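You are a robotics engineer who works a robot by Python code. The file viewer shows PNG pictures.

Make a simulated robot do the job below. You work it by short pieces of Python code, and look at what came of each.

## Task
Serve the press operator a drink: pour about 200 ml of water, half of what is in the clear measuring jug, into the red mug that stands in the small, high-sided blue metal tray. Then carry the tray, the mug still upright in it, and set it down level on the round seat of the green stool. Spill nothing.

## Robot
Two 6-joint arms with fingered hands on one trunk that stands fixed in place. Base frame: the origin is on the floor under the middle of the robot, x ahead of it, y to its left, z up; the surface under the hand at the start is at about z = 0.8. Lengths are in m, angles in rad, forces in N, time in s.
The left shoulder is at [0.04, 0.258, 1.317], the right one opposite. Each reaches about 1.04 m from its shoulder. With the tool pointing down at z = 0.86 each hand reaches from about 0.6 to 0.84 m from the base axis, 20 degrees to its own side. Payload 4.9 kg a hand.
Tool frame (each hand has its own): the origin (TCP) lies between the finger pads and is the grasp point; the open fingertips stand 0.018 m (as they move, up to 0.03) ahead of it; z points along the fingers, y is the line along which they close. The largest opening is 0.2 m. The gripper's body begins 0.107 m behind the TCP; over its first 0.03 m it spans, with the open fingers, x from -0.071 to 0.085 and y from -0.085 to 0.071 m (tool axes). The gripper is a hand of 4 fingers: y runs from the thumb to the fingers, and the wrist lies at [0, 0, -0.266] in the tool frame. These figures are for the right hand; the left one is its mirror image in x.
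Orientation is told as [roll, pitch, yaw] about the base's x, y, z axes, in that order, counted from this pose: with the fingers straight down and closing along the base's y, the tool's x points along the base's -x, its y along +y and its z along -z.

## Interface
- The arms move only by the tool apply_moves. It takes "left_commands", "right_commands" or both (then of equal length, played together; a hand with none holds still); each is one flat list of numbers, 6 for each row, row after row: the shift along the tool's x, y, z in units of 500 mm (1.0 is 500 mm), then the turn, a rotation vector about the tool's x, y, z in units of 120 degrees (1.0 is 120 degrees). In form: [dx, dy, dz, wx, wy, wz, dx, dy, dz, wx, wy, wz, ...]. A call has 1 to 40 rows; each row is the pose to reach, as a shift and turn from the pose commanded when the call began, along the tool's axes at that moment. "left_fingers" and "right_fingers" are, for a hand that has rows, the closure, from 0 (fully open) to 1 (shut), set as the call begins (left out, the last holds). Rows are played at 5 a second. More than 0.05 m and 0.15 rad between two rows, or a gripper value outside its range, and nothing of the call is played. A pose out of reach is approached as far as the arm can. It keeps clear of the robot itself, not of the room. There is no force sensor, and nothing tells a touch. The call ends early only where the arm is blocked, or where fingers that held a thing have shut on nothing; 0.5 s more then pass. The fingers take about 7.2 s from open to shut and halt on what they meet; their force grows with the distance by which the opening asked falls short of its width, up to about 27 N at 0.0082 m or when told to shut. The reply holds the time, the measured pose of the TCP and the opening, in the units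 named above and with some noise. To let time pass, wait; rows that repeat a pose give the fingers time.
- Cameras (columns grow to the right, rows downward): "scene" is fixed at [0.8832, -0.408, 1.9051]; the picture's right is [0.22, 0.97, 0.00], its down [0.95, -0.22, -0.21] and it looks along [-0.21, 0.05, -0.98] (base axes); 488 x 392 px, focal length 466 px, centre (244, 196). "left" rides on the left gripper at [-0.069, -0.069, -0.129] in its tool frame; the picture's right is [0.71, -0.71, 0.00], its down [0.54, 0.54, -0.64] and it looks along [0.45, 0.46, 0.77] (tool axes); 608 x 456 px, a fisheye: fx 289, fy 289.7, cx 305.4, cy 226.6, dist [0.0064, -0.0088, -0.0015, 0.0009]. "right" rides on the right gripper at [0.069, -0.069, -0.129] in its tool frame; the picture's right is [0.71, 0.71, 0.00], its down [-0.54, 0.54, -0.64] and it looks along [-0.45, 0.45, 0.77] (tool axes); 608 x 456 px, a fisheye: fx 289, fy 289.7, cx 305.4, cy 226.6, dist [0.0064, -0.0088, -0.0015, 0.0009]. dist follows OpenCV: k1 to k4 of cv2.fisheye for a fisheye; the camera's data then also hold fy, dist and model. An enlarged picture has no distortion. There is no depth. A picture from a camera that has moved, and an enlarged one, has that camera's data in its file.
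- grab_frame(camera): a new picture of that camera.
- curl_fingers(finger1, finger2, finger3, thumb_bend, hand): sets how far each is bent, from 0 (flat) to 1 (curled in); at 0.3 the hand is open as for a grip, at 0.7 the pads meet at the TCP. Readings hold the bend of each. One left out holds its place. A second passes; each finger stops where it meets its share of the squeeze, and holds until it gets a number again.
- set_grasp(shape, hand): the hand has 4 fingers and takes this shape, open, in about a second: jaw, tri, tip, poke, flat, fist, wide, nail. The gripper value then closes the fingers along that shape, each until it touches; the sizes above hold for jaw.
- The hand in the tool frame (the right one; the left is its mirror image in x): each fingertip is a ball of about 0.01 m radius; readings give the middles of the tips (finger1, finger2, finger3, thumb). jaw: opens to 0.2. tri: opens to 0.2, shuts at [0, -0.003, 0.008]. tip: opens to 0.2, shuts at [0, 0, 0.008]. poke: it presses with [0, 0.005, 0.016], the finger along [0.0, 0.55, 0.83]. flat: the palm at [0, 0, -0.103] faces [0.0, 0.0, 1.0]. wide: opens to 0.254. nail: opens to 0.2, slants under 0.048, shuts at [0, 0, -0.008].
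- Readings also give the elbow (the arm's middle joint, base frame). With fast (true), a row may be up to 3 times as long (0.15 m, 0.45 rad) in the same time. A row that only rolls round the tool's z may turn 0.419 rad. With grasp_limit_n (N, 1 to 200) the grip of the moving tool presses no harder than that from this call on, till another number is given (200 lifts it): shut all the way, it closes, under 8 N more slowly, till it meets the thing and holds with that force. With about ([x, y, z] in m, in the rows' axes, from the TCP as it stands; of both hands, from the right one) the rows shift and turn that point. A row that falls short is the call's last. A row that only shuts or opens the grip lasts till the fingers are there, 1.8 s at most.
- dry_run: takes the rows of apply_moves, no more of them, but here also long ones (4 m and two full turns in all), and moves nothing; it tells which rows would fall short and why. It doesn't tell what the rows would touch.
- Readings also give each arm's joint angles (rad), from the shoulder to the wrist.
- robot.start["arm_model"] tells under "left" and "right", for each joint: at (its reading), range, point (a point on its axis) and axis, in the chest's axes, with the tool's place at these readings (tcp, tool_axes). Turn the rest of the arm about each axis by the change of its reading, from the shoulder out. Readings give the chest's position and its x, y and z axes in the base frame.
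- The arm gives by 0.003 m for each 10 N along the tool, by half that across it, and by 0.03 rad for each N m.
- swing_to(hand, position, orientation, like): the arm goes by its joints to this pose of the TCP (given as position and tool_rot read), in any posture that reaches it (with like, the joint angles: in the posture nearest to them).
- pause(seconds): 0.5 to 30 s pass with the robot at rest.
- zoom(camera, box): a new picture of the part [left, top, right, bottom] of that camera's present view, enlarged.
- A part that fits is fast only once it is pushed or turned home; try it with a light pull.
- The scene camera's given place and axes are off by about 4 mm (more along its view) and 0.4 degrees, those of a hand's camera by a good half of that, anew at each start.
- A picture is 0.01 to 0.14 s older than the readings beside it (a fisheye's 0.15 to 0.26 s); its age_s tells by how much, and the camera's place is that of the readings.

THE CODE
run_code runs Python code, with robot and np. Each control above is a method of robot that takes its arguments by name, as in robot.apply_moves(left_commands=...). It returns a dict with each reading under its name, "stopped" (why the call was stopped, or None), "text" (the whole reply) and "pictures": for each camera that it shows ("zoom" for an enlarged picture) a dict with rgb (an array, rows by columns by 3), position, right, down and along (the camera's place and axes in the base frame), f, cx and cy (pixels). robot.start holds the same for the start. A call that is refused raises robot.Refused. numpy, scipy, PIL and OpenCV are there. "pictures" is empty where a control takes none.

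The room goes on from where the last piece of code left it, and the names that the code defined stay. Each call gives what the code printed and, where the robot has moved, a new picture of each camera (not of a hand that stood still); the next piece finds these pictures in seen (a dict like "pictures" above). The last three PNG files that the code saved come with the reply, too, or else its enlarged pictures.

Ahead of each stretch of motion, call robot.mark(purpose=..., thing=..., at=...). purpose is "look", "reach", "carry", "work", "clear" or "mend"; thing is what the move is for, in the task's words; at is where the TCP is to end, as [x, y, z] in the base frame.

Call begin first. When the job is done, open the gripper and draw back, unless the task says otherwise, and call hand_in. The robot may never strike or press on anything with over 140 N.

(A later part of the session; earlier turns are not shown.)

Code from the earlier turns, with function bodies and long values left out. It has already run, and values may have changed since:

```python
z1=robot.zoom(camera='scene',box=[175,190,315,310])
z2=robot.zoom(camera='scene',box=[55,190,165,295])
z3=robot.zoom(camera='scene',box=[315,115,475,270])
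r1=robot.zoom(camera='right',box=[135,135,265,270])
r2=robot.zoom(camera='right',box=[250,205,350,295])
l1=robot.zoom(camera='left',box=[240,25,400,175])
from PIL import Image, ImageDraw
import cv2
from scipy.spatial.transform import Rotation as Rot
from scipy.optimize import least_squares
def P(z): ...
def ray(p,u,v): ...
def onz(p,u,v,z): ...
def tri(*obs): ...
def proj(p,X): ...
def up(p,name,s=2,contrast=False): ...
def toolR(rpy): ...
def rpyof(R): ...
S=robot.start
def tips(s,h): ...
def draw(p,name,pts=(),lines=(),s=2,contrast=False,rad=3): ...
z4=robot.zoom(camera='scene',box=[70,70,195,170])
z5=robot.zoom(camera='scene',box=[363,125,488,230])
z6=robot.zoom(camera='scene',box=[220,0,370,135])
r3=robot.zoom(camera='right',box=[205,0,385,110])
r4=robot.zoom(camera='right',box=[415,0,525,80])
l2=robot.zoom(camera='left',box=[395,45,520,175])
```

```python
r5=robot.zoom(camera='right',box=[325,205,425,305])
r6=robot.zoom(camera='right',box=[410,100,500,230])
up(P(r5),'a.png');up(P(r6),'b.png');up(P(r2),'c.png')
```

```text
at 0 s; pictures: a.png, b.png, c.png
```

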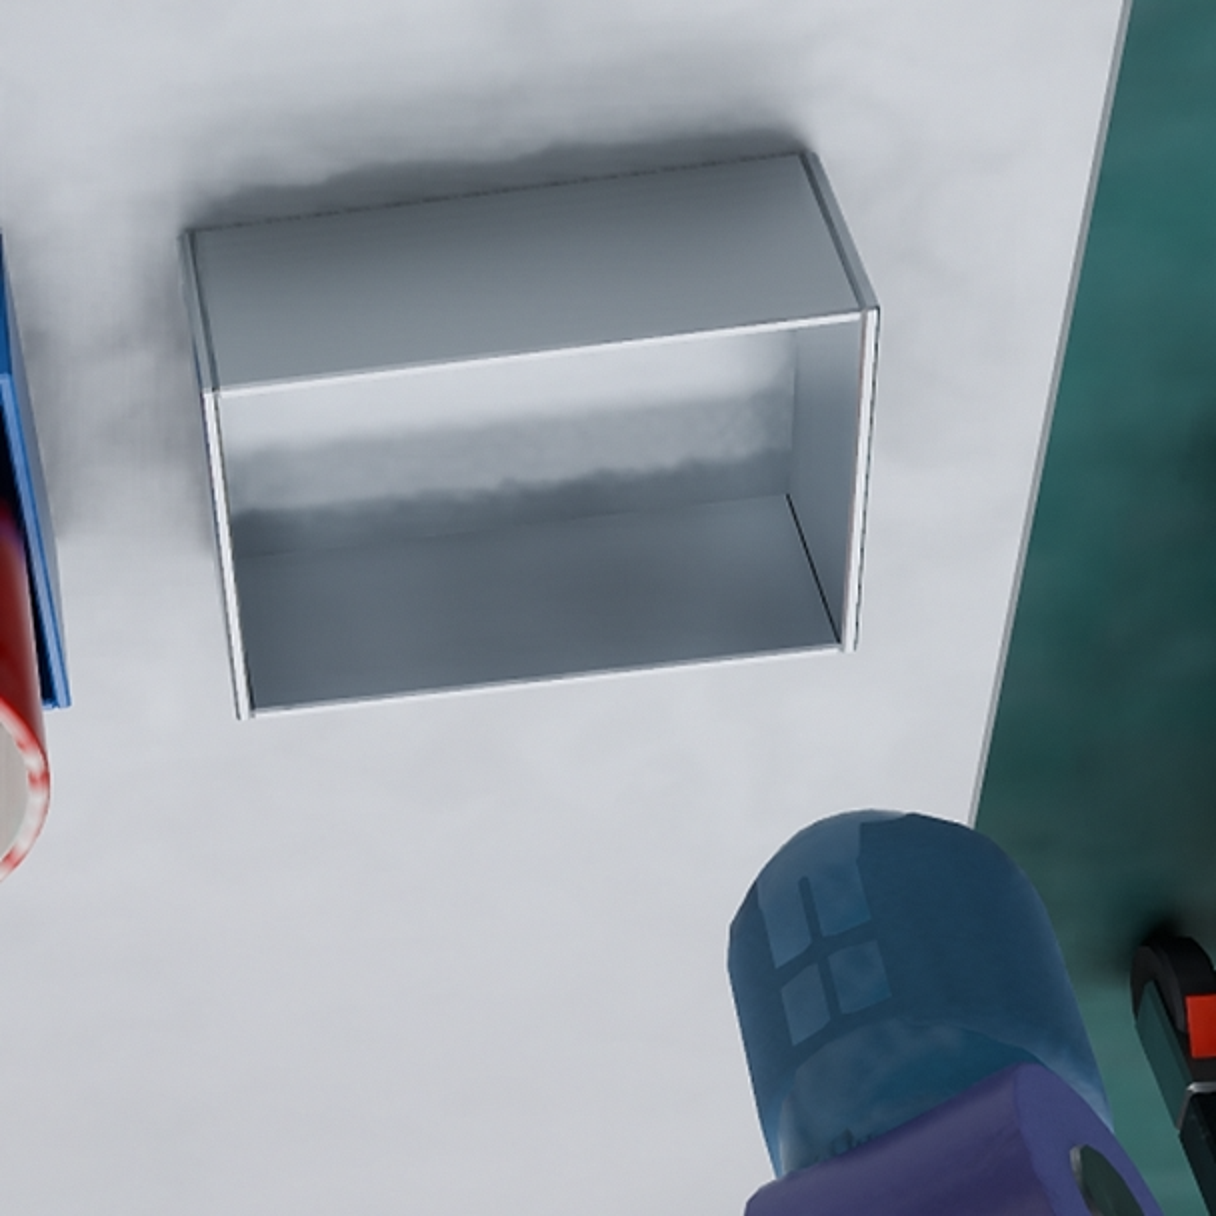

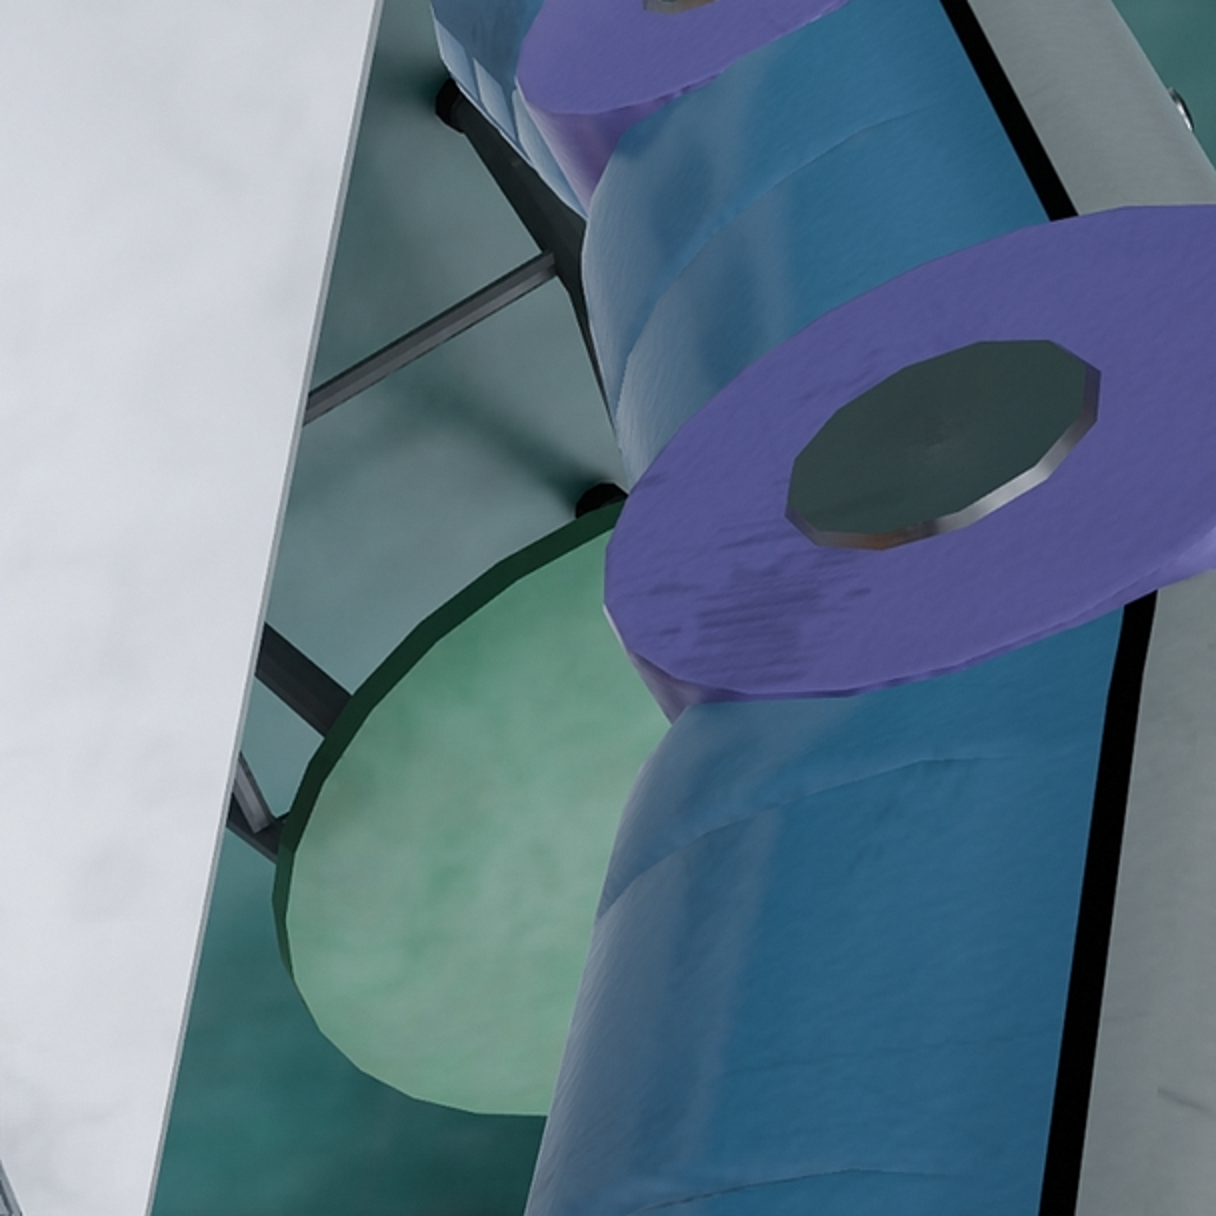

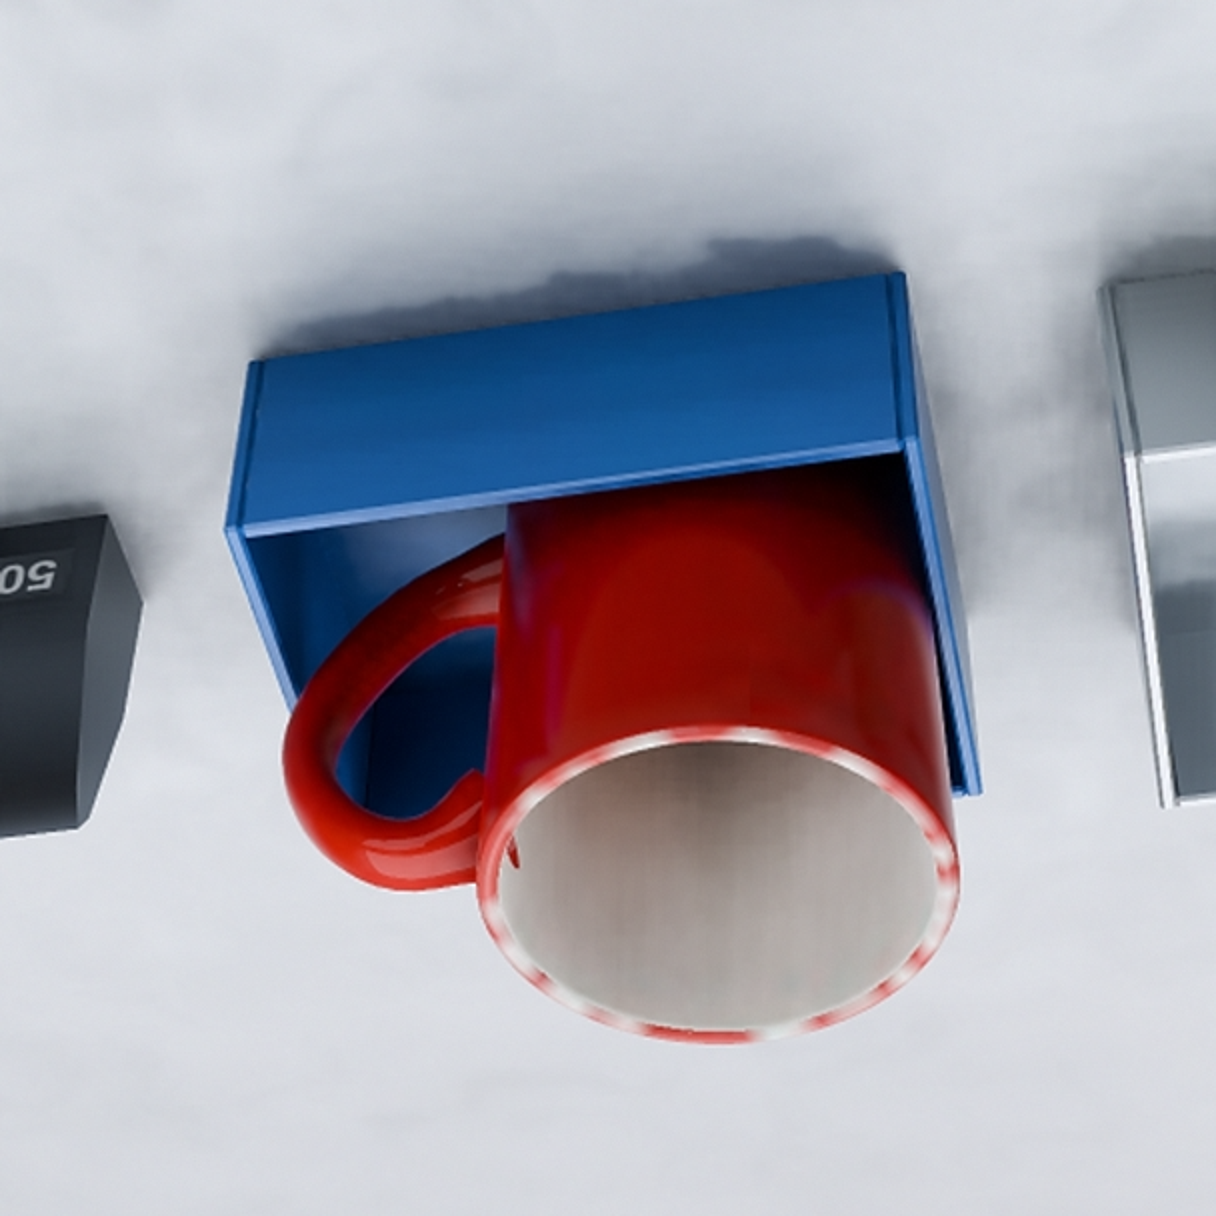

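```python
CAL={'scene':np.zeros(6),'right':np.zeros(6),'left':np.zeros(6)}
def cor(p,c):
    c=CAL[c] if isinstance(c,str) else c
    M=np.stack([p['right'],p['down'],p['along']],1)
    M2=M@Rot.from_rotvec(c[3:]).as_matrix()
    q=dict(p);q['position']=np.array(p['position'])+M@c[:3];q['right'],q['down'],q['along']=M2.T
    return q
ring=[('scene',z6,a,uv) for a,uv in [(-15,(438.5,513.5)),(15,(544.5,517)),(45,(637,470)),(75,(690,387.5)),(105,(690,291.5)),(-45,(348,461.5)),(-75,(298,376)),(-105,(301,280)),(-135,(355,200))]]
rp=lambda a,r,h:np.array([r*np.cos(np.radians(a)),r*np.sin(np.radians(a)),h])
for c,z,L in [('right',r4,[(575.5,72),(436,260.5),(364,461),(367.5,622),(434.5,714),(547.5,724),(684,654)]),('left',l2,[(370,738.5),(323,854),(336,949),(400,1005),(497,1012)])]:
    for uv in L:
        an=np.arange(-165,180,30);d=[np.linalg.norm(proj(P(z),rp(a,.142,.16))[0]*2-uv) for a in an]
        ring.append((c,z,an[np.argmin(d)],uv));print(c,an[np.argmin(d)],min(d))
pts={'A':[('scene',z1,(354,290)),('right',r2,(918,436))],
'B':[('scene',z1,(526,483)),('right',r2,(982,795))],
'D':[('scene',z1,(95,519)),('right',r2,(224,527))],
'g1':[('scene',z1,(444,248)),('right',r5,(201,390))],
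'g2':[('scene',z1,(697,27)),('right',r5,(880,307))],
'g3':[('scene',z1,(868,213)),('right',r5,(857,652))],
'g4':[('scene',z1,(615,441)),('right',r5,(237,719))],
'p1':[('scene',z4,(589,457)),('right',r3,(728.5,678))],
'p2':[('scene',z4,(470,564)),('right',r3,(546,728))],
'p3':[('scene',z4,(230,720)),('right',r3,(215,751))]}
names=list(pts)
X0=[tri(*[(P(z),uv[0]/2,uv[1]/2) for c,z,uv in pts[n]])[0] for n in names]
def res(x):
    C={'scene':x[:6],'right':x[6:12],'left':x[12:18]};r=[]
    r+=list(x[:6]/[.003,.003,.006,.005,.005,.005])+list(x[6:12]/([.002]*3+[.0035]*3))+list(x[12:18]/([.002]*3+[.0035]*3))
    for c,z,a,uv in ring: r+=list((proj(cor(P(z),C[c]),rp(a,x[18],x[19]))[0]*2-uv)/1.5)
    for i,n in enumerate(names):
        for c,z,uv in pts[n]: r+=list((proj(cor(P(z),C[c]),x[20+3*i:23+3*i])[0]*2-uv)/2)
    Z=x[22::3]
    for g in ([0,1,2],[3,4,5,6],[7,8,9]): r+=list((Z[g]-Z[g].mean())/.0004)
    return np.array(r)
sol=least_squares(res,np.r_[np.zeros(18),.142,.16,np.ravel(X0)],x_scale=.01)
x=sol.x;print(sol.cost,x[:18].reshape(3,6),x[18:20]);print(dict(zip(names,x[20:].reshape(-1,3))))
print(np.sqrt(np.diag(np.linalg.inv(sol.jac.T@sol.jac)))[:26])
CAL={'scene':x[:6],'right':x[6:12],'left':x[12:18]}
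LM=dict(zip(names,x[20:].reshape(-1,3)))
draw(cor(P(z4),'scene'),'a.png',tips(S,'right'));draw(cor(P(z5),'scene'),'b.png',tips(S,'left'));draw(cor(S['pictures']['right'],'right'),'c.png',tips(S,'right'))
```

```text
right -105 80.66568444999645
right -75 86.46608787043168
right -45 75.22567593900189
right -15 65.62392703490981
right -15 51.63543200278781
right 15 38.468300116189056
right 45 57.009874789235695
left 15 49.13094592782283
left 45 45.179918435310846
left 75 50.75462709326241
left 75 37.05543854121191
left 105 33.926516481974176
6951.731028865099 [[-0.0071  0.0165 -0.0339 -0.0226  0.0354 -0.132 ]
 [ 0.01    0.0138  0.0028 -0.0327  0.0153 -0.0488]
 [ 0.0046  0.0017  0.0129 -0.0095 -0.0074 -0.0186]] [0.1542 0.133 ]
{'A': array([ 0.7893, -0.3872,  0.8325]), 'B': array([ 0.8699, -0.3351,  0.8339]), 'D': array([ 0.8613, -0.4935,  0.8319]), 'g1': array([ 0.7755, -0.3538,  0.8383]), 'g2': array([ 0.7054, -0.25  ,  0.8394]), 'g3': array([ 0.7852, -0.1989,  0.8402]), 'g4': array([ 0.8558, -0.3031,  0.8393]), 'p1': array([ 0.4734, -0.557 ,  0.7249]), 'p2': array([ 0.5076, -0.6031,  0.7245]), 'p3': array([ 0.5538, -0.6941,  0.724 ])}
[0.0025 0.0024 0.0036 0.0018 0.0015 0.0018 0.0016 0.0018 0.0017 0.0014 0.0018 0.0016 0.0019 0.0019 0.0019 0.0021 0.0021 0.0029 0.0005 0.0053 0.0021
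 0.0014 0.0026 0.0024 0.0014 0.0026]
at 0 s; pictures: a.png, b.png, c.png
```

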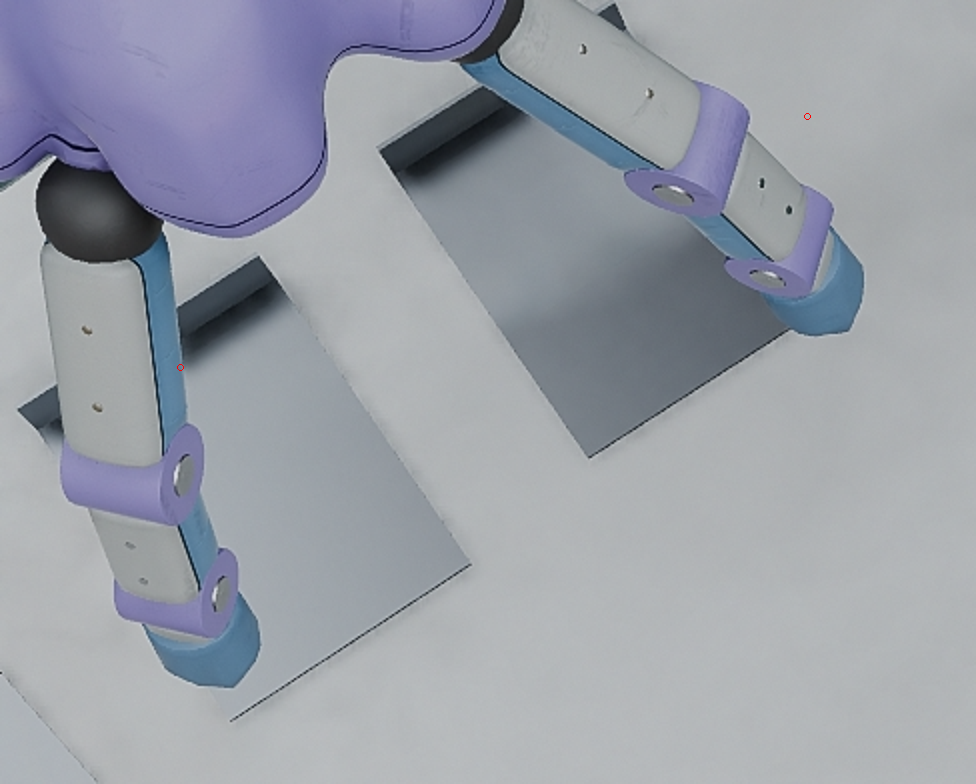

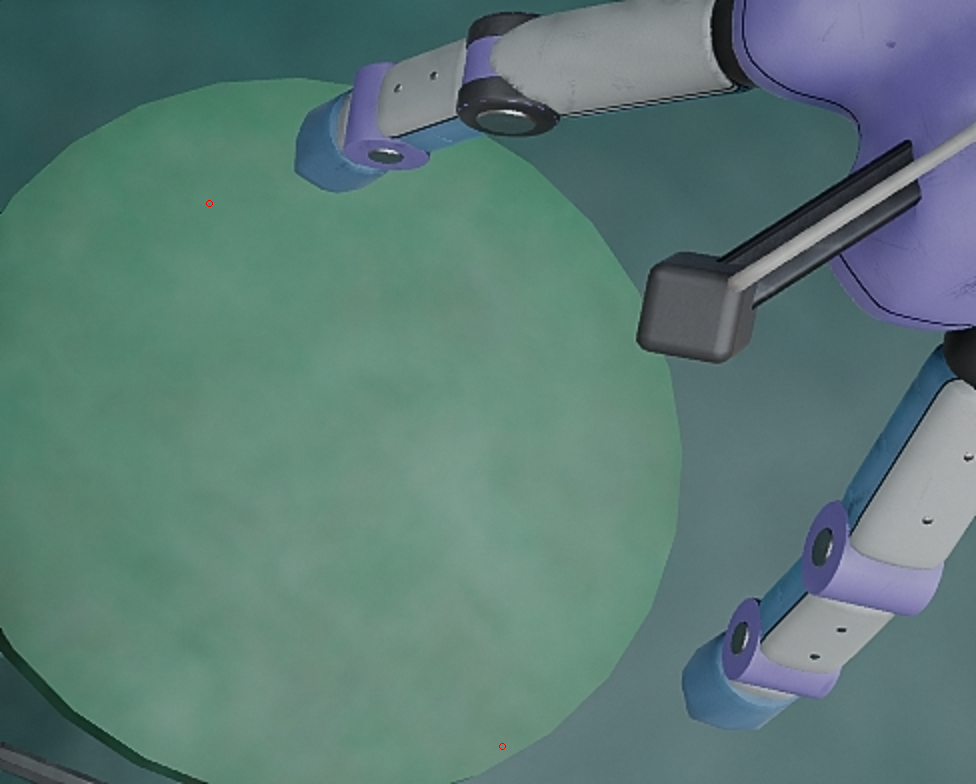

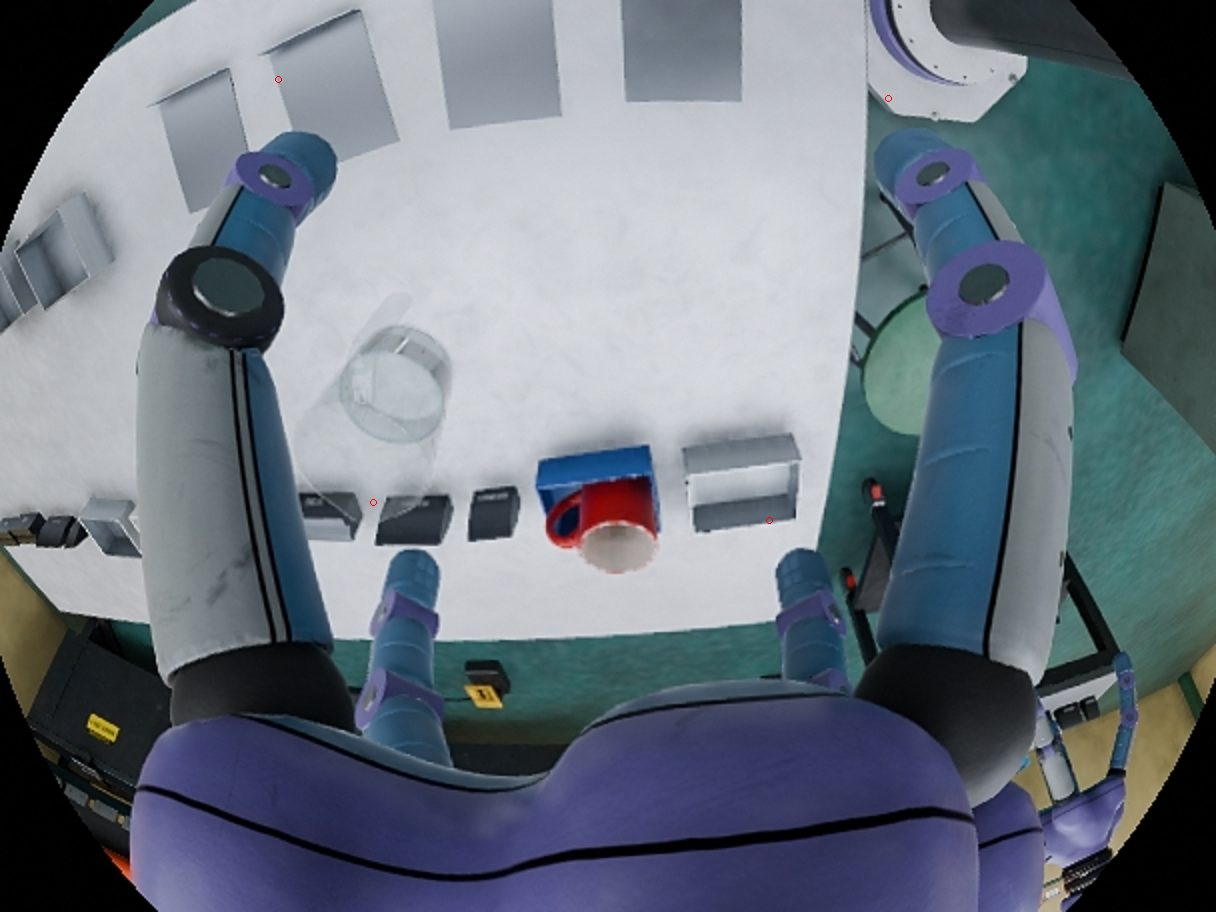

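```python
for c,z,a,uv in ring:
    X=onz(P(z),uv[0]/2,uv[1]/2,.17);print(c,a,X,np.hypot(*X[:2]).round(4),np.degrees(np.arctan2(X[1],X[0])).round(1))
```

```text
scene -15 [ 0.1231 -0.0578  0.17  ] 0.136 -25.2
scene 15 [0.142  0.0128 0.17  ] 0.1426 5.2
scene 45 [0.1225 0.0842 0.17  ] 0.1486 34.5
scene 75 [0.0706 0.1363 0.17  ] 0.1535 62.6
scene 105 [-0.0005  0.1557  0.17  ] 0.1557 90.2
scene -45 [ 0.0713 -0.1095  0.17  ] 0.1307 -57.0
scene -75 [ 0.0006 -0.1283  0.17  ] 0.1283 -89.7
scene -105 [-0.0707 -0.109   0.17  ] 0.13 -123.0
scene -135 [-0.1228 -0.0572  0.17  ] 0.1354 -155.0
right -105 [-0.0561 -0.1362  0.17  ] 0.1473 -112.4
right -75 [ 0.0137 -0.1545  0.17  ] 0.1551 -84.9
right -45 [ 0.0833 -0.1357  0.17  ] 0.1592 -58.5
right -15 [ 0.1342 -0.0842  0.17  ] 0.1584 -32.1
right -15 [ 0.1528 -0.0143  0.17  ] 0.1535 -5.4
right 15 [0.1335 0.0553 0.17  ] 0.1445 22.5
right 45 [0.0826 0.1065 0.17  ] 0.1348 52.2
left 15 [0.1551 0.0091 0.17  ] 0.1554 3.4
left 45 [0.1364 0.0796 0.17  ] 0.1579 30.2
left 75 [0.0853 0.1309 0.17  ] 0.1562 56.9
left 75 [0.0147 0.1499 0.17  ] 0.1506 84.4
left 105 [-0.0553  0.1314  0.17  ] 0.1425 112.8
at 0 s; pictures: none, as the robot has not moved
```

```python
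an=[-30,0,30,60,90,-60,-90,-120,-150,-120,-90,-60,-30,0,30,60,0,30,60,90,120]
ring=[(c,z,a,uv) for (c,z,_,uv),a in zip(ring,an)]
sol=least_squares(res,np.r_[np.zeros(18),.142,.16,np.ravel(X0)],x_scale=.01)
x=sol.x;print(sol.cost,x[:18].reshape(3,6),x[18:20]);print(dict(zip(names,x[20:].reshape(-1,3))))
print(np.sqrt(np.diag(np.linalg.inv(sol.jac.T@sol.jac)))[:26])
CAL={'scene':x[:6],'right':x[6:12],'left':x[12:18]}
LM=dict(zip(names,x[20:].reshape(-1,3)))
draw(cor(P(z4),'scene'),'a.png',tips(S,'right'),s=1);draw(cor(P(z5),'scene'),'b.png',tips(S,'left'),s=1);draw(cor(S['pictures']['right'],'right'),'c.png',tips(S,'right'),s=1)
```

```text
7.831317787278309 [[-0.0006  0.0016  0.003  -0.0061 -0.0072 -0.0008]
 [ 0.0004 -0.0004 -0.0016  0.0032 -0.0008  0.0024]
 [ 0.0005 -0.0016 -0.0008  0.0064  0.0028 -0.0024]] [0.1429 0.1451]
{'A': array([ 0.742 , -0.4292,  0.8471]), 'B': array([ 0.82  , -0.3858,  0.847 ]), 'D': array([ 0.7993, -0.5329,  0.8471]), 'g1': array([ 0.7346, -0.3955,  0.8473]), 'g2': array([ 0.6781, -0.2909,  0.8474]), 'g3': array([ 0.7559, -0.2483,  0.8474]), 'g4': array([ 0.8127, -0.3532,  0.8471]), 'p1': array([ 0.4344, -0.5653,  0.806 ]), 'p2': array([ 0.4607, -0.6078,  0.806 ]), 'p3': array([ 0.4944, -0.6903,  0.806 ])}
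[0.0025 0.0023 0.0035 0.0018 0.0015 0.0017 0.0015 0.0018 0.0017 0.0014 0.0017 0.0016 0.0019 0.0019 0.0019 0.0021 0.002  0.0027 0.0005 0.0053 0.002
 0.0014 0.0026 0.0022 0.0014 0.0025]
at 0 s; pictures: a.png, b.png, c.png
```

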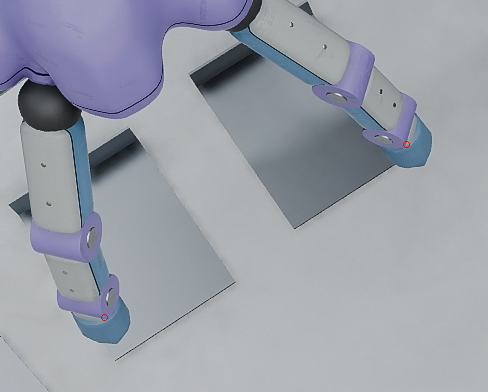

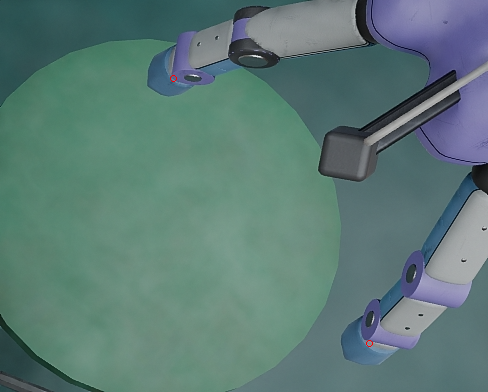

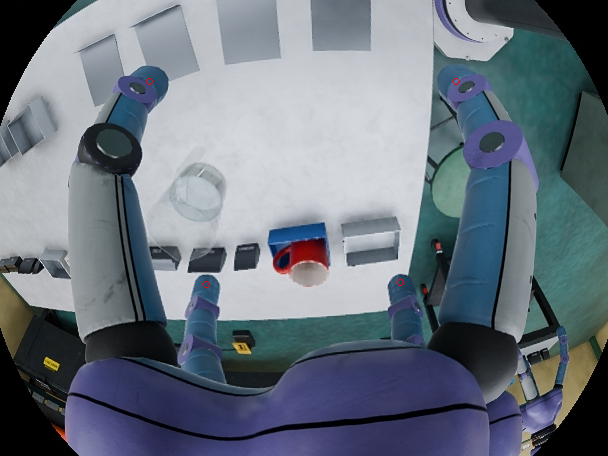

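```python
def circ(c,r,n=73): 
    a=np.linspace(0,2*np.pi,n);return np.array(c)+r*np.stack([np.cos(a),np.sin(a),0*a],1)
def fitc(obs,x0,zfix=None):
    def f(x):
        z=x[2] if zfix is None else zfix
        return [np.linalg.norm(onz(p,u/s,v/s,z)[:2]-x[:2])-x[3] for p,s,L in obs for u,v in L]+[0 if zfix is None else x[2]-zfix]
    s=least_squares(f,x0);return s.x,np.abs(s.fun).max().round(4)
Z1,Z2,Z3=[cor(P(z),'scene') for z in (z1,z2,z3)];R1,R2,R6=[cor(P(z),'right') for z in (r1,r2,r6)];L1=cor(P(l1),'left')
mug=fitc([(Z1,2,[(221,455),(343,337),(465,460),(345,583),(257,372),(428,372)]),(R2,2,[(476,885),(718,726),(960,880),(720,1044)])],[.8,-.45,.9,.04]);print('mug outer',mug)
mugi=fitc([(Z1,2,[(233,458),(343,349),(453,460),(345,569)]),(R2,2,[(498,885),(718,742),(938,880),(720,1031)])],[.8,-.45,.9,.04]);print('mug inner',mugi)
rim=fitc([(Z2,2,[(183,465),(230,325),(320,255),(410,234),(520,275),(590,350),(607,440),(600,505),(205,555),(265,628)]),(R1,2,[(190,760),(240,678),(320,640),(420,630),(560,655),(680,710),(770,800),(810,910),(795,990),(215,890)])],[.7,-.75,.95,.06]);print('jug rim',rim)
wat=fitc([(Z2,2,[(320,480),(370,360),(500,302),(580,322),(660,460),(600,600),(480,645),(370,595)]),(R1,2,[(405,555),(590,416),(740,460),(840,560),(874,660),(840,745),(700,793),(560,755),(450,665)])],[.7,-.75,.86,.05]);print('water',wat)
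bot=fitc([(Z2,2,[(698,470),(680,400),(680,555),(620,622),(540,650)]),(R1,2,[(660,306),(580,322),(780,340),(870,415),(918,520)])],[.7,-.75,.8,.05]);print('bottom',bot)
stool=fitc([(Z3,1,[(135,170),(170,85),(245,52),(387,185),(350,265),(275,297),(185,262)]),(L1,1,[(108,370),(165,225),(290,168),(425,213),(485,345),(440,500),(290,567),(165,512)]),(R6,2,[(287,920),(330,770),(440,640),(520,578),(360,1072),(480,1113)])],[.6,.1,.6,.15]);print('stool',stool)
print('spout',tri((Z2,447/2,697/2),(R1,540/2,1117/2)))
print('handle end',tri((Z2,425/2,188/2),(R1,665/2,205/2)))
print('handle root',tri((Z2,322/2,270/2),(R1,450/2,610/2)),tri((Z2,399/2,248/2),(R1,578/2,620/2)))
for n,uv in (('A',(905,272)),('D',(249,362))):
    o,d=ray(R2,uv[0]/2,uv[1]/2);t=((LM[n]-o)[:2]@d[:2])/(d[:2]@d[:2]);print('tray bottom',o+t*d)
print('C',onz(Z1,267/2,717/2,.847))
SC=cor(S['pictures']['scene'],'scene')
for n,uv in (('tc1',(163,30)),('tc2',(392,304)),('edge',(0,125)),('e2',(291,391))): print(n,onz(SC,*uv,.804))
for n,uv in (('50a',(186,293)),('50b',(168,311)),('80a',(158,318)),('80b',(125,345)),('V a',(112,346)),('V b',(67,377))): print(n,onz(SC,*uv,.83))
Ls=[circ(q[0][:3],q[0][3]) for q in (rim,wat,bot)]
draw(Z2,'a.png',lines=Ls,contrast=True);draw(R1,'b.png',lines=Ls,contrast=True)
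```

```text
mug outer (array([ 0.8025, -0.4438,  0.9004,  0.0397]), np.float64(0.0004))
mug inner (array([ 0.8024, -0.4437,  0.9005,  0.0358]), np.float64(0.0002))
jug rim (array([ 0.7286, -0.6872,  0.9466,  0.0584]), np.float64(0.0016))
water (array([ 0.7277, -0.6866,  0.8587,  0.0508]), np.float64(0.0015))
bottom (array([ 0.7277, -0.687 ,  0.8103,  0.0513]), np.float64(0.0006))
stool (array([0.6515, 0.1369, 0.4563, 0.1586]), np.float64(0.005))
spout (array([ 0.7984, -0.6806,  0.9474]), [0.0039, 0.0039])
handle end (array([ 0.6347, -0.6956,  0.8431]), [0.0008, 0.0008])
handle root (array([ 0.6737, -0.7019,  0.9386]), [0.0004, 0.0004]) (array([ 0.6716, -0.6809,  0.9349]), [0.0004, 0.0004])
tray bottom [ 0.7419 -0.4291  0.804 ]
tray bottom [ 0.7993 -0.5328  0.8041]
C [ 0.8772 -0.4891  0.847 ]
tc1 [ 0.1775 -0.472   0.804 ]
tc2 [ 0.9784 -0.0905  0.804 ]
edge [ 0.343  -0.9181  0.804 ]
e2 [ 1.1088 -0.3613  0.804 ]
50a [ 0.85   -0.5427  0.83  ]
50b [ 0.8797 -0.5897  0.83  ]
80a [ 0.8896 -0.6144  0.83  ]
80b [ 0.9301 -0.6961  0.83  ]
V a [ 0.9258 -0.7245  0.83  ]
V b [ 0.9679 -0.8309  0.83  ]
at 0 s; pictures: a.png, b.png
```

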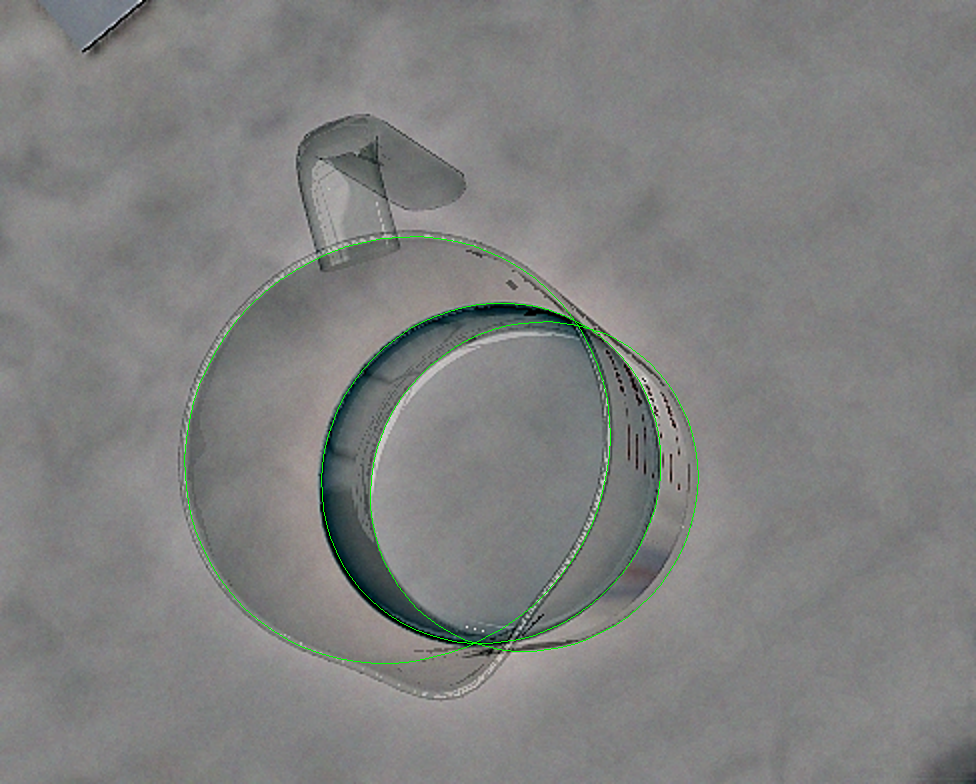

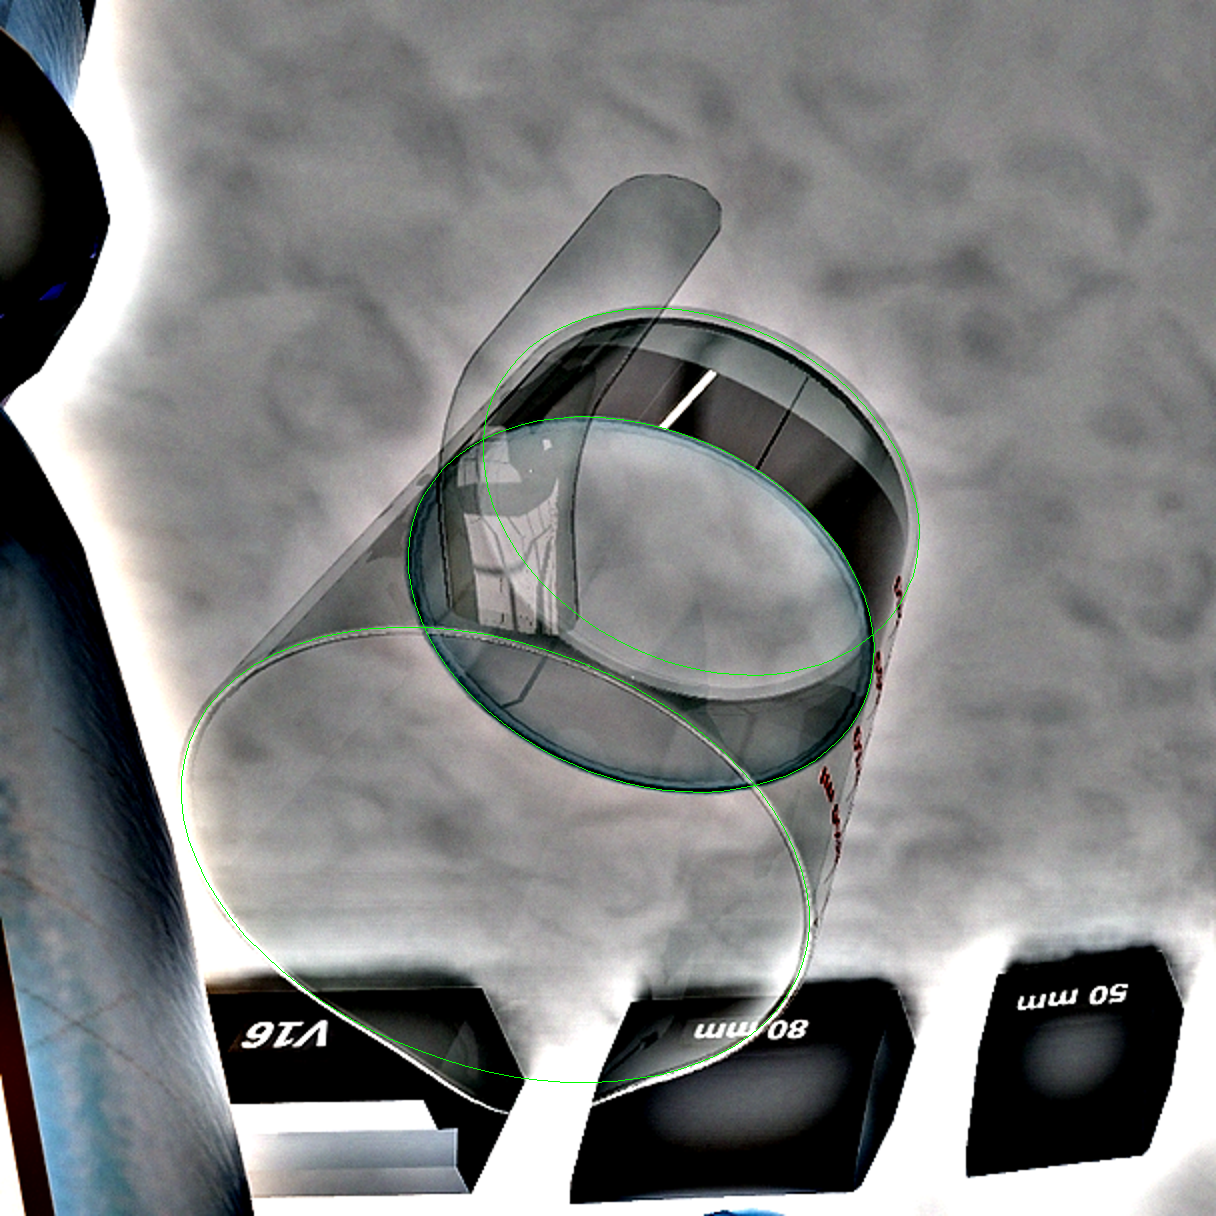

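```python
AM=S['arm_model'];CH=np.array([0,0,1.317])
def fk(q,h='right',full=False):
    m=AM[h];R=np.eye(3);t=np.zeros(3);Ps=[];Ax=[]
    for i in range(7):
        p=np.array(m['point'][i]);a=np.array(m['axis'][i]);Ps.append(R@p+t+CH);Ax.append(R@a)
        if i==2: continue
        Ri=Rot.from_rotvec(a/np.linalg.norm(a)*(q[i]-m['at'][i])).as_matrix()
        t=t+R@(p-Ri@p);R=R@Ri
    pos=R@np.array(m['tcp'])+t+CH;Rt=R@np.array(m['tool_axes']).T
    return (pos,Rt,np.array(Ps),np.array(Ax)) if full else (pos,Rt)
IDX=[0,1,3,4,5,6]
def ik(p,R,q0,h='right'):
    rg=np.array(AM[h]['range'])[IDX]
    def f(x):
        q=np.zeros(7);q[IDX]=x;a,b=fk(q,h);return np.r_[a-p,.3*Rot.from_matrix(b@R.T).as_rotvec()]
    s=least_squares(f,np.clip(np.array(q0)[IDX],rg[:,0]+1e-4,rg[:,1]-1e-4),bounds=(rg[:,0],rg[:,1]),max_nfev=60)
    q=np.zeros(7);q[IDX]=s.x;return q,np.linalg.norm(s.fun)
def ori(az,down,roll):
    # tool z at azimuth az, 'down' degrees below horizontal; roll about tool z (0: tool x lowest)
    B=np.array([[0,0,-1.],[0,1,0],[1,0,0]]).T
    return Rot.from_euler('z',az,degrees=True).as_matrix()@Rot.from_euler('y',down,degrees=True).as_matrix()@B@Rot.from_euler('z',roll,degrees=True).as_matrix()
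q0=np.array(S['right_joint angles']);print(fk(q0),toolR(S['right_tool_rot']),ori(-25.9,90,0))
def allik(p,R,n=14):
    rg=np.array(AM['right']['range']);out=[];rs=np.random.RandomState(0)
    for i in range(n):
        q,e=ik(p,R,rs.uniform(rg[:,0],rg[:,1]))
        if e<1e-4 and not any(np.abs(q-o).max()<.02 for o in out): out.append(q)
    return out
for roll in (0,90,-90,180):
    R=ori(5,5,roll);print('roll',roll,'cam',R@[.069,-.069,-.129])
    for q in allik(np.array([.65,-.694,.91]),R): print('  ',q,fk(q,full=True)[2][3])
```

```text
(array([ 0.4921, -0.56  ,  1.1393]), array([[-0.8993,  0.4372, -0.    ],
       [ 0.4372,  0.8993,  0.0011],
       [ 0.0005,  0.001 , -1.    ]])) [[-0.8996  0.4368 -0.0031]
 [ 0.4368  0.8996  0.0004]
 [ 0.003  -0.001  -1.    ]] [[-0.8996  0.4368  0.    ]
 [ 0.4368  0.8996 -0.    ]
 [-0.      0.     -1.    ]]
roll 0 cam [-0.128  -0.0805 -0.0575]
   [-0.0717  0.9084  0.      1.1022 -0.2882  0.616  -0.7125] [ 0.0563 -0.5524  1.0858]
roll 90 cam [-0.14    0.057  -0.0575]
   [-0.0717  0.9084  0.      1.1022 -0.2882  0.616   0.8583] [ 0.0563 -0.5524  1.0858]
roll -90 cam [-0.116  -0.0794  0.08  ]
   [-0.0717  0.9084  0.      1.1022 -0.2882  0.616  -2.2833] [ 0.0563 -0.5524  1.0858]
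roll 180 cam [-0.128   0.0581  0.08  ]
   [-0.0717  0.9084  0.      1.1022 -0.2882  0.616   2.4291] [ 0.0563 -0.5524  1.0858]
at 0 s; pictures: none, as the robot has not moved
```

```python
z7=robot.zoom(camera='scene',box=[62,195,143,260])
z8=robot.zoom(camera='scene',box=[0,0,150,120])
r7=robot.zoom(camera='right',box=[155,140,220,210])
up(P(z7),'a.png',2,True);up(P(z8),'b.png',2);up(P(r7),'c.png',2,True)
```

```text
at 0 s; pictures: a.png, b.png, c.png
```

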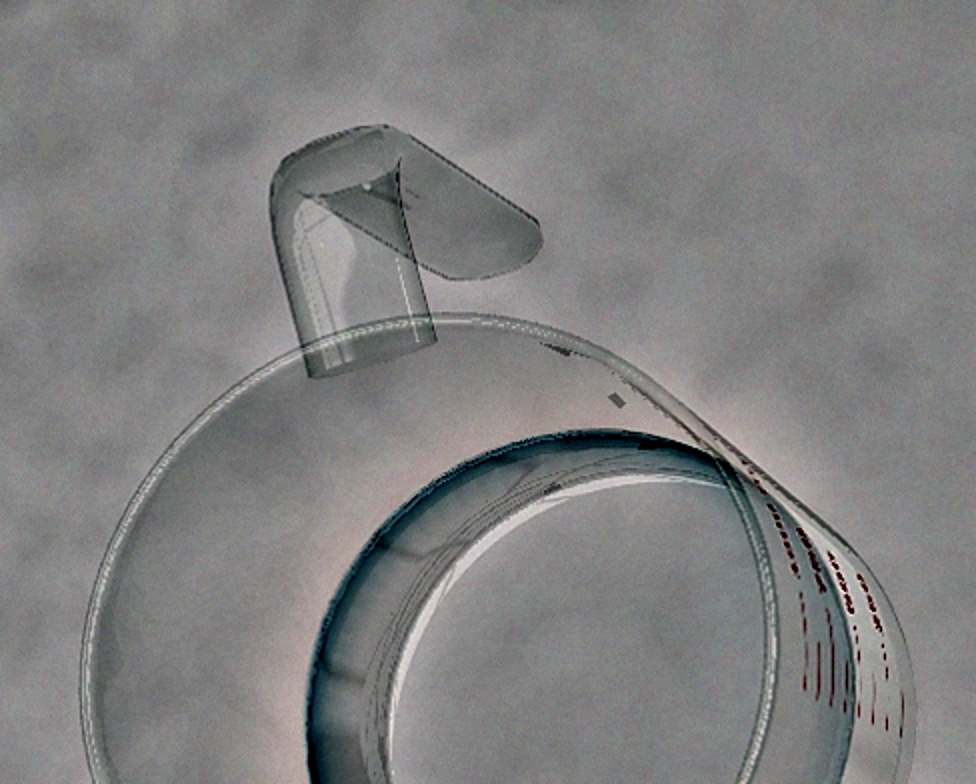

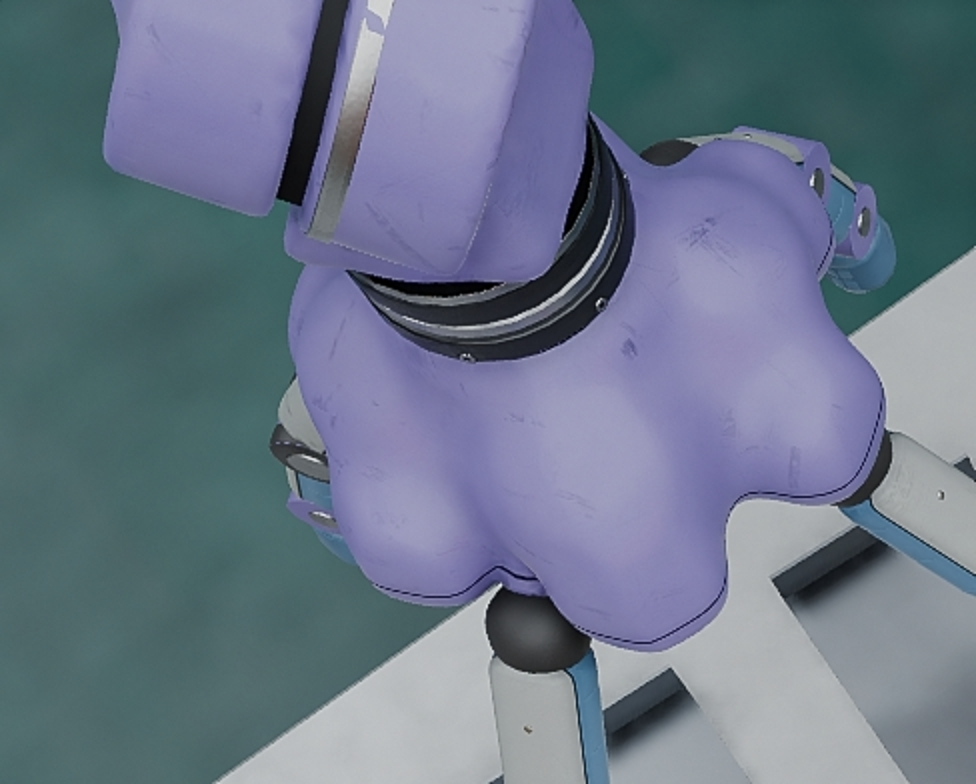

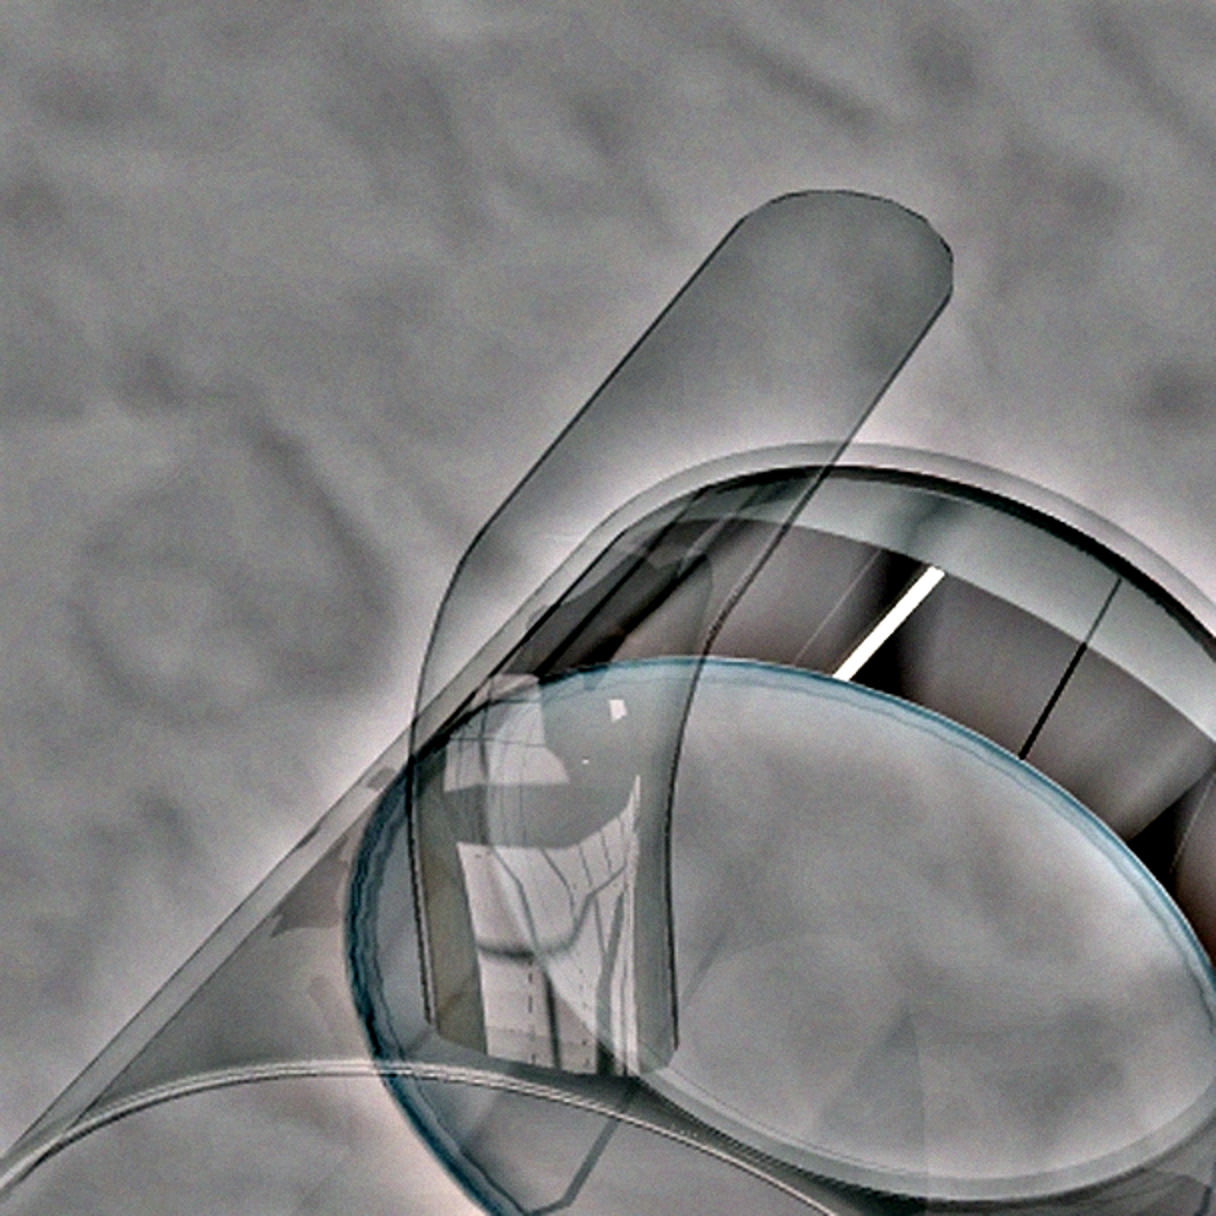

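```python
RC=cor(S['pictures']['right'],'right');Rt=toolR(S['right_tool_rot']);pt=np.array(S['right_position'])
def onplane(p,u,v,p0,n):
    o,d=ray(p,u,v);return o+d*((p0-o)@n)/(d@n)
for lat in (.011,.013):
  for uv in ((492,142),(467,86.5)):
    print(lat,Rt.T@(onplane(RC,*uv,pt-lat*Rt[:,1],Rt[:,1])-pt))
Z4=cor(P(z4),'scene')
# finger3 (-x): discs seen by scene on +y side
for lat in (.011,.013):
  for uv in ((184,474),(222,596)):
    print('f3',lat,Rt.T@(onplane(Z4,uv[0]/2,uv[1]/2,pt+lat*Rt[:,1],Rt[:,1])-pt))
print('f3 base',Rt.T@(onplane(Z4,100/2,202/2,pt,Rt[:,1])-pt), 'scale mm/px',.83/(2*Z4['f'])*1000)
Z7=cor(P(z7),'scene');R7=cor(P(r7),'right')
JC=np.array([.7282,-.687,.804]);JA=5.0
def JR(az): return Rot.from_euler('z',az,degrees=True).as_matrix()
def handle(top=.131,rx=.093,rx2=.093,bot=.039,cr=.022,w=.0105,t=.0065):
    C=[(-.056,top,90),(-(rx-cr),top,90)]+[(-(rx-cr)-cr*np.cos(np.radians(a)),top-cr+cr*np.sin(np.radians(a)),a) for a in (67,45,22,0)]+[(-rx2,bot,0)]
    a=np.linspace(0,2*np.pi,25)
    return [np.stack([x-t*np.cos(a)*np.cos(np.radians(g)),w*np.sin(a),z+t*np.cos(a)*np.sin(np.radians(g))],1) for x,z,g in C]
H=[JC+h@JR(JA).T for h in handle()]
draw(Z7,'a.png',lines=H,contrast=True);draw(R7,'b.png',lines=H,contrast=True)
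print('spout',onz(Z2,447/2,697/2,.9466),onz(Z2,455/2,695/2,.9466),onz(R1,265,558,.9466),onz(R1,275,558,.9466))
# volume model
def vol(th,r0=.048,r1=.0572,h0=.003,H=.1426,lip=(.070,.1426)):
    z=np.linspace(h0,H,600);r=r0+(r1-r0)*(z-h0)/(H-h0);t=np.radians(th)
    d=np.clip((lip[0]-(lip[1]-z)/np.tan(t))/r,-1,1)
    return np.trapezoid(r*r*(np.arccos(d)-d*np.sqrt(1-d*d)),z)*1e6
for th in range(52,80,2): print(th,round(vol(th)),round(vol(th,lip=(.0572,.1426))),round(vol(th,lip=(.07,.139))))
```

```text
0.011 [ 0.0901 -0.011  -0.0602]
0.011 [ 0.1028 -0.011  -0.0236]
0.013 [ 0.0894 -0.013  -0.0626]
0.013 [ 0.1016 -0.013  -0.0273]
f3 0.011 [-0.0928  0.011  -0.0589]
f3 0.011 [-0.107  0.011 -0.021]
f3 0.013 [-0.0941  0.013  -0.0637]
f3 0.013 [-0.1082  0.013  -0.026 ]
f3 base [-0.057   0.     -0.1087] scale mm/px 0.2280470381360589
spout [ 0.7983 -0.6849  0.9466] [ 0.7983 -0.6827  0.9466] [ 0.7984 -0.6789  0.9466] [ 0.797  -0.6748  0.9466]
52 412 550 383
54 365 507 339
56 320 462 296
58 277 417 255
60 236 374 217
62 198 332 181
64 163 292 148
66 130 253 118
68 101 217 91
70 74 182 66
72 51 150 45
74 32 119 28
76 16 92 14
78 6 66 4
at 0 s; pictures: a.png, b.png
```

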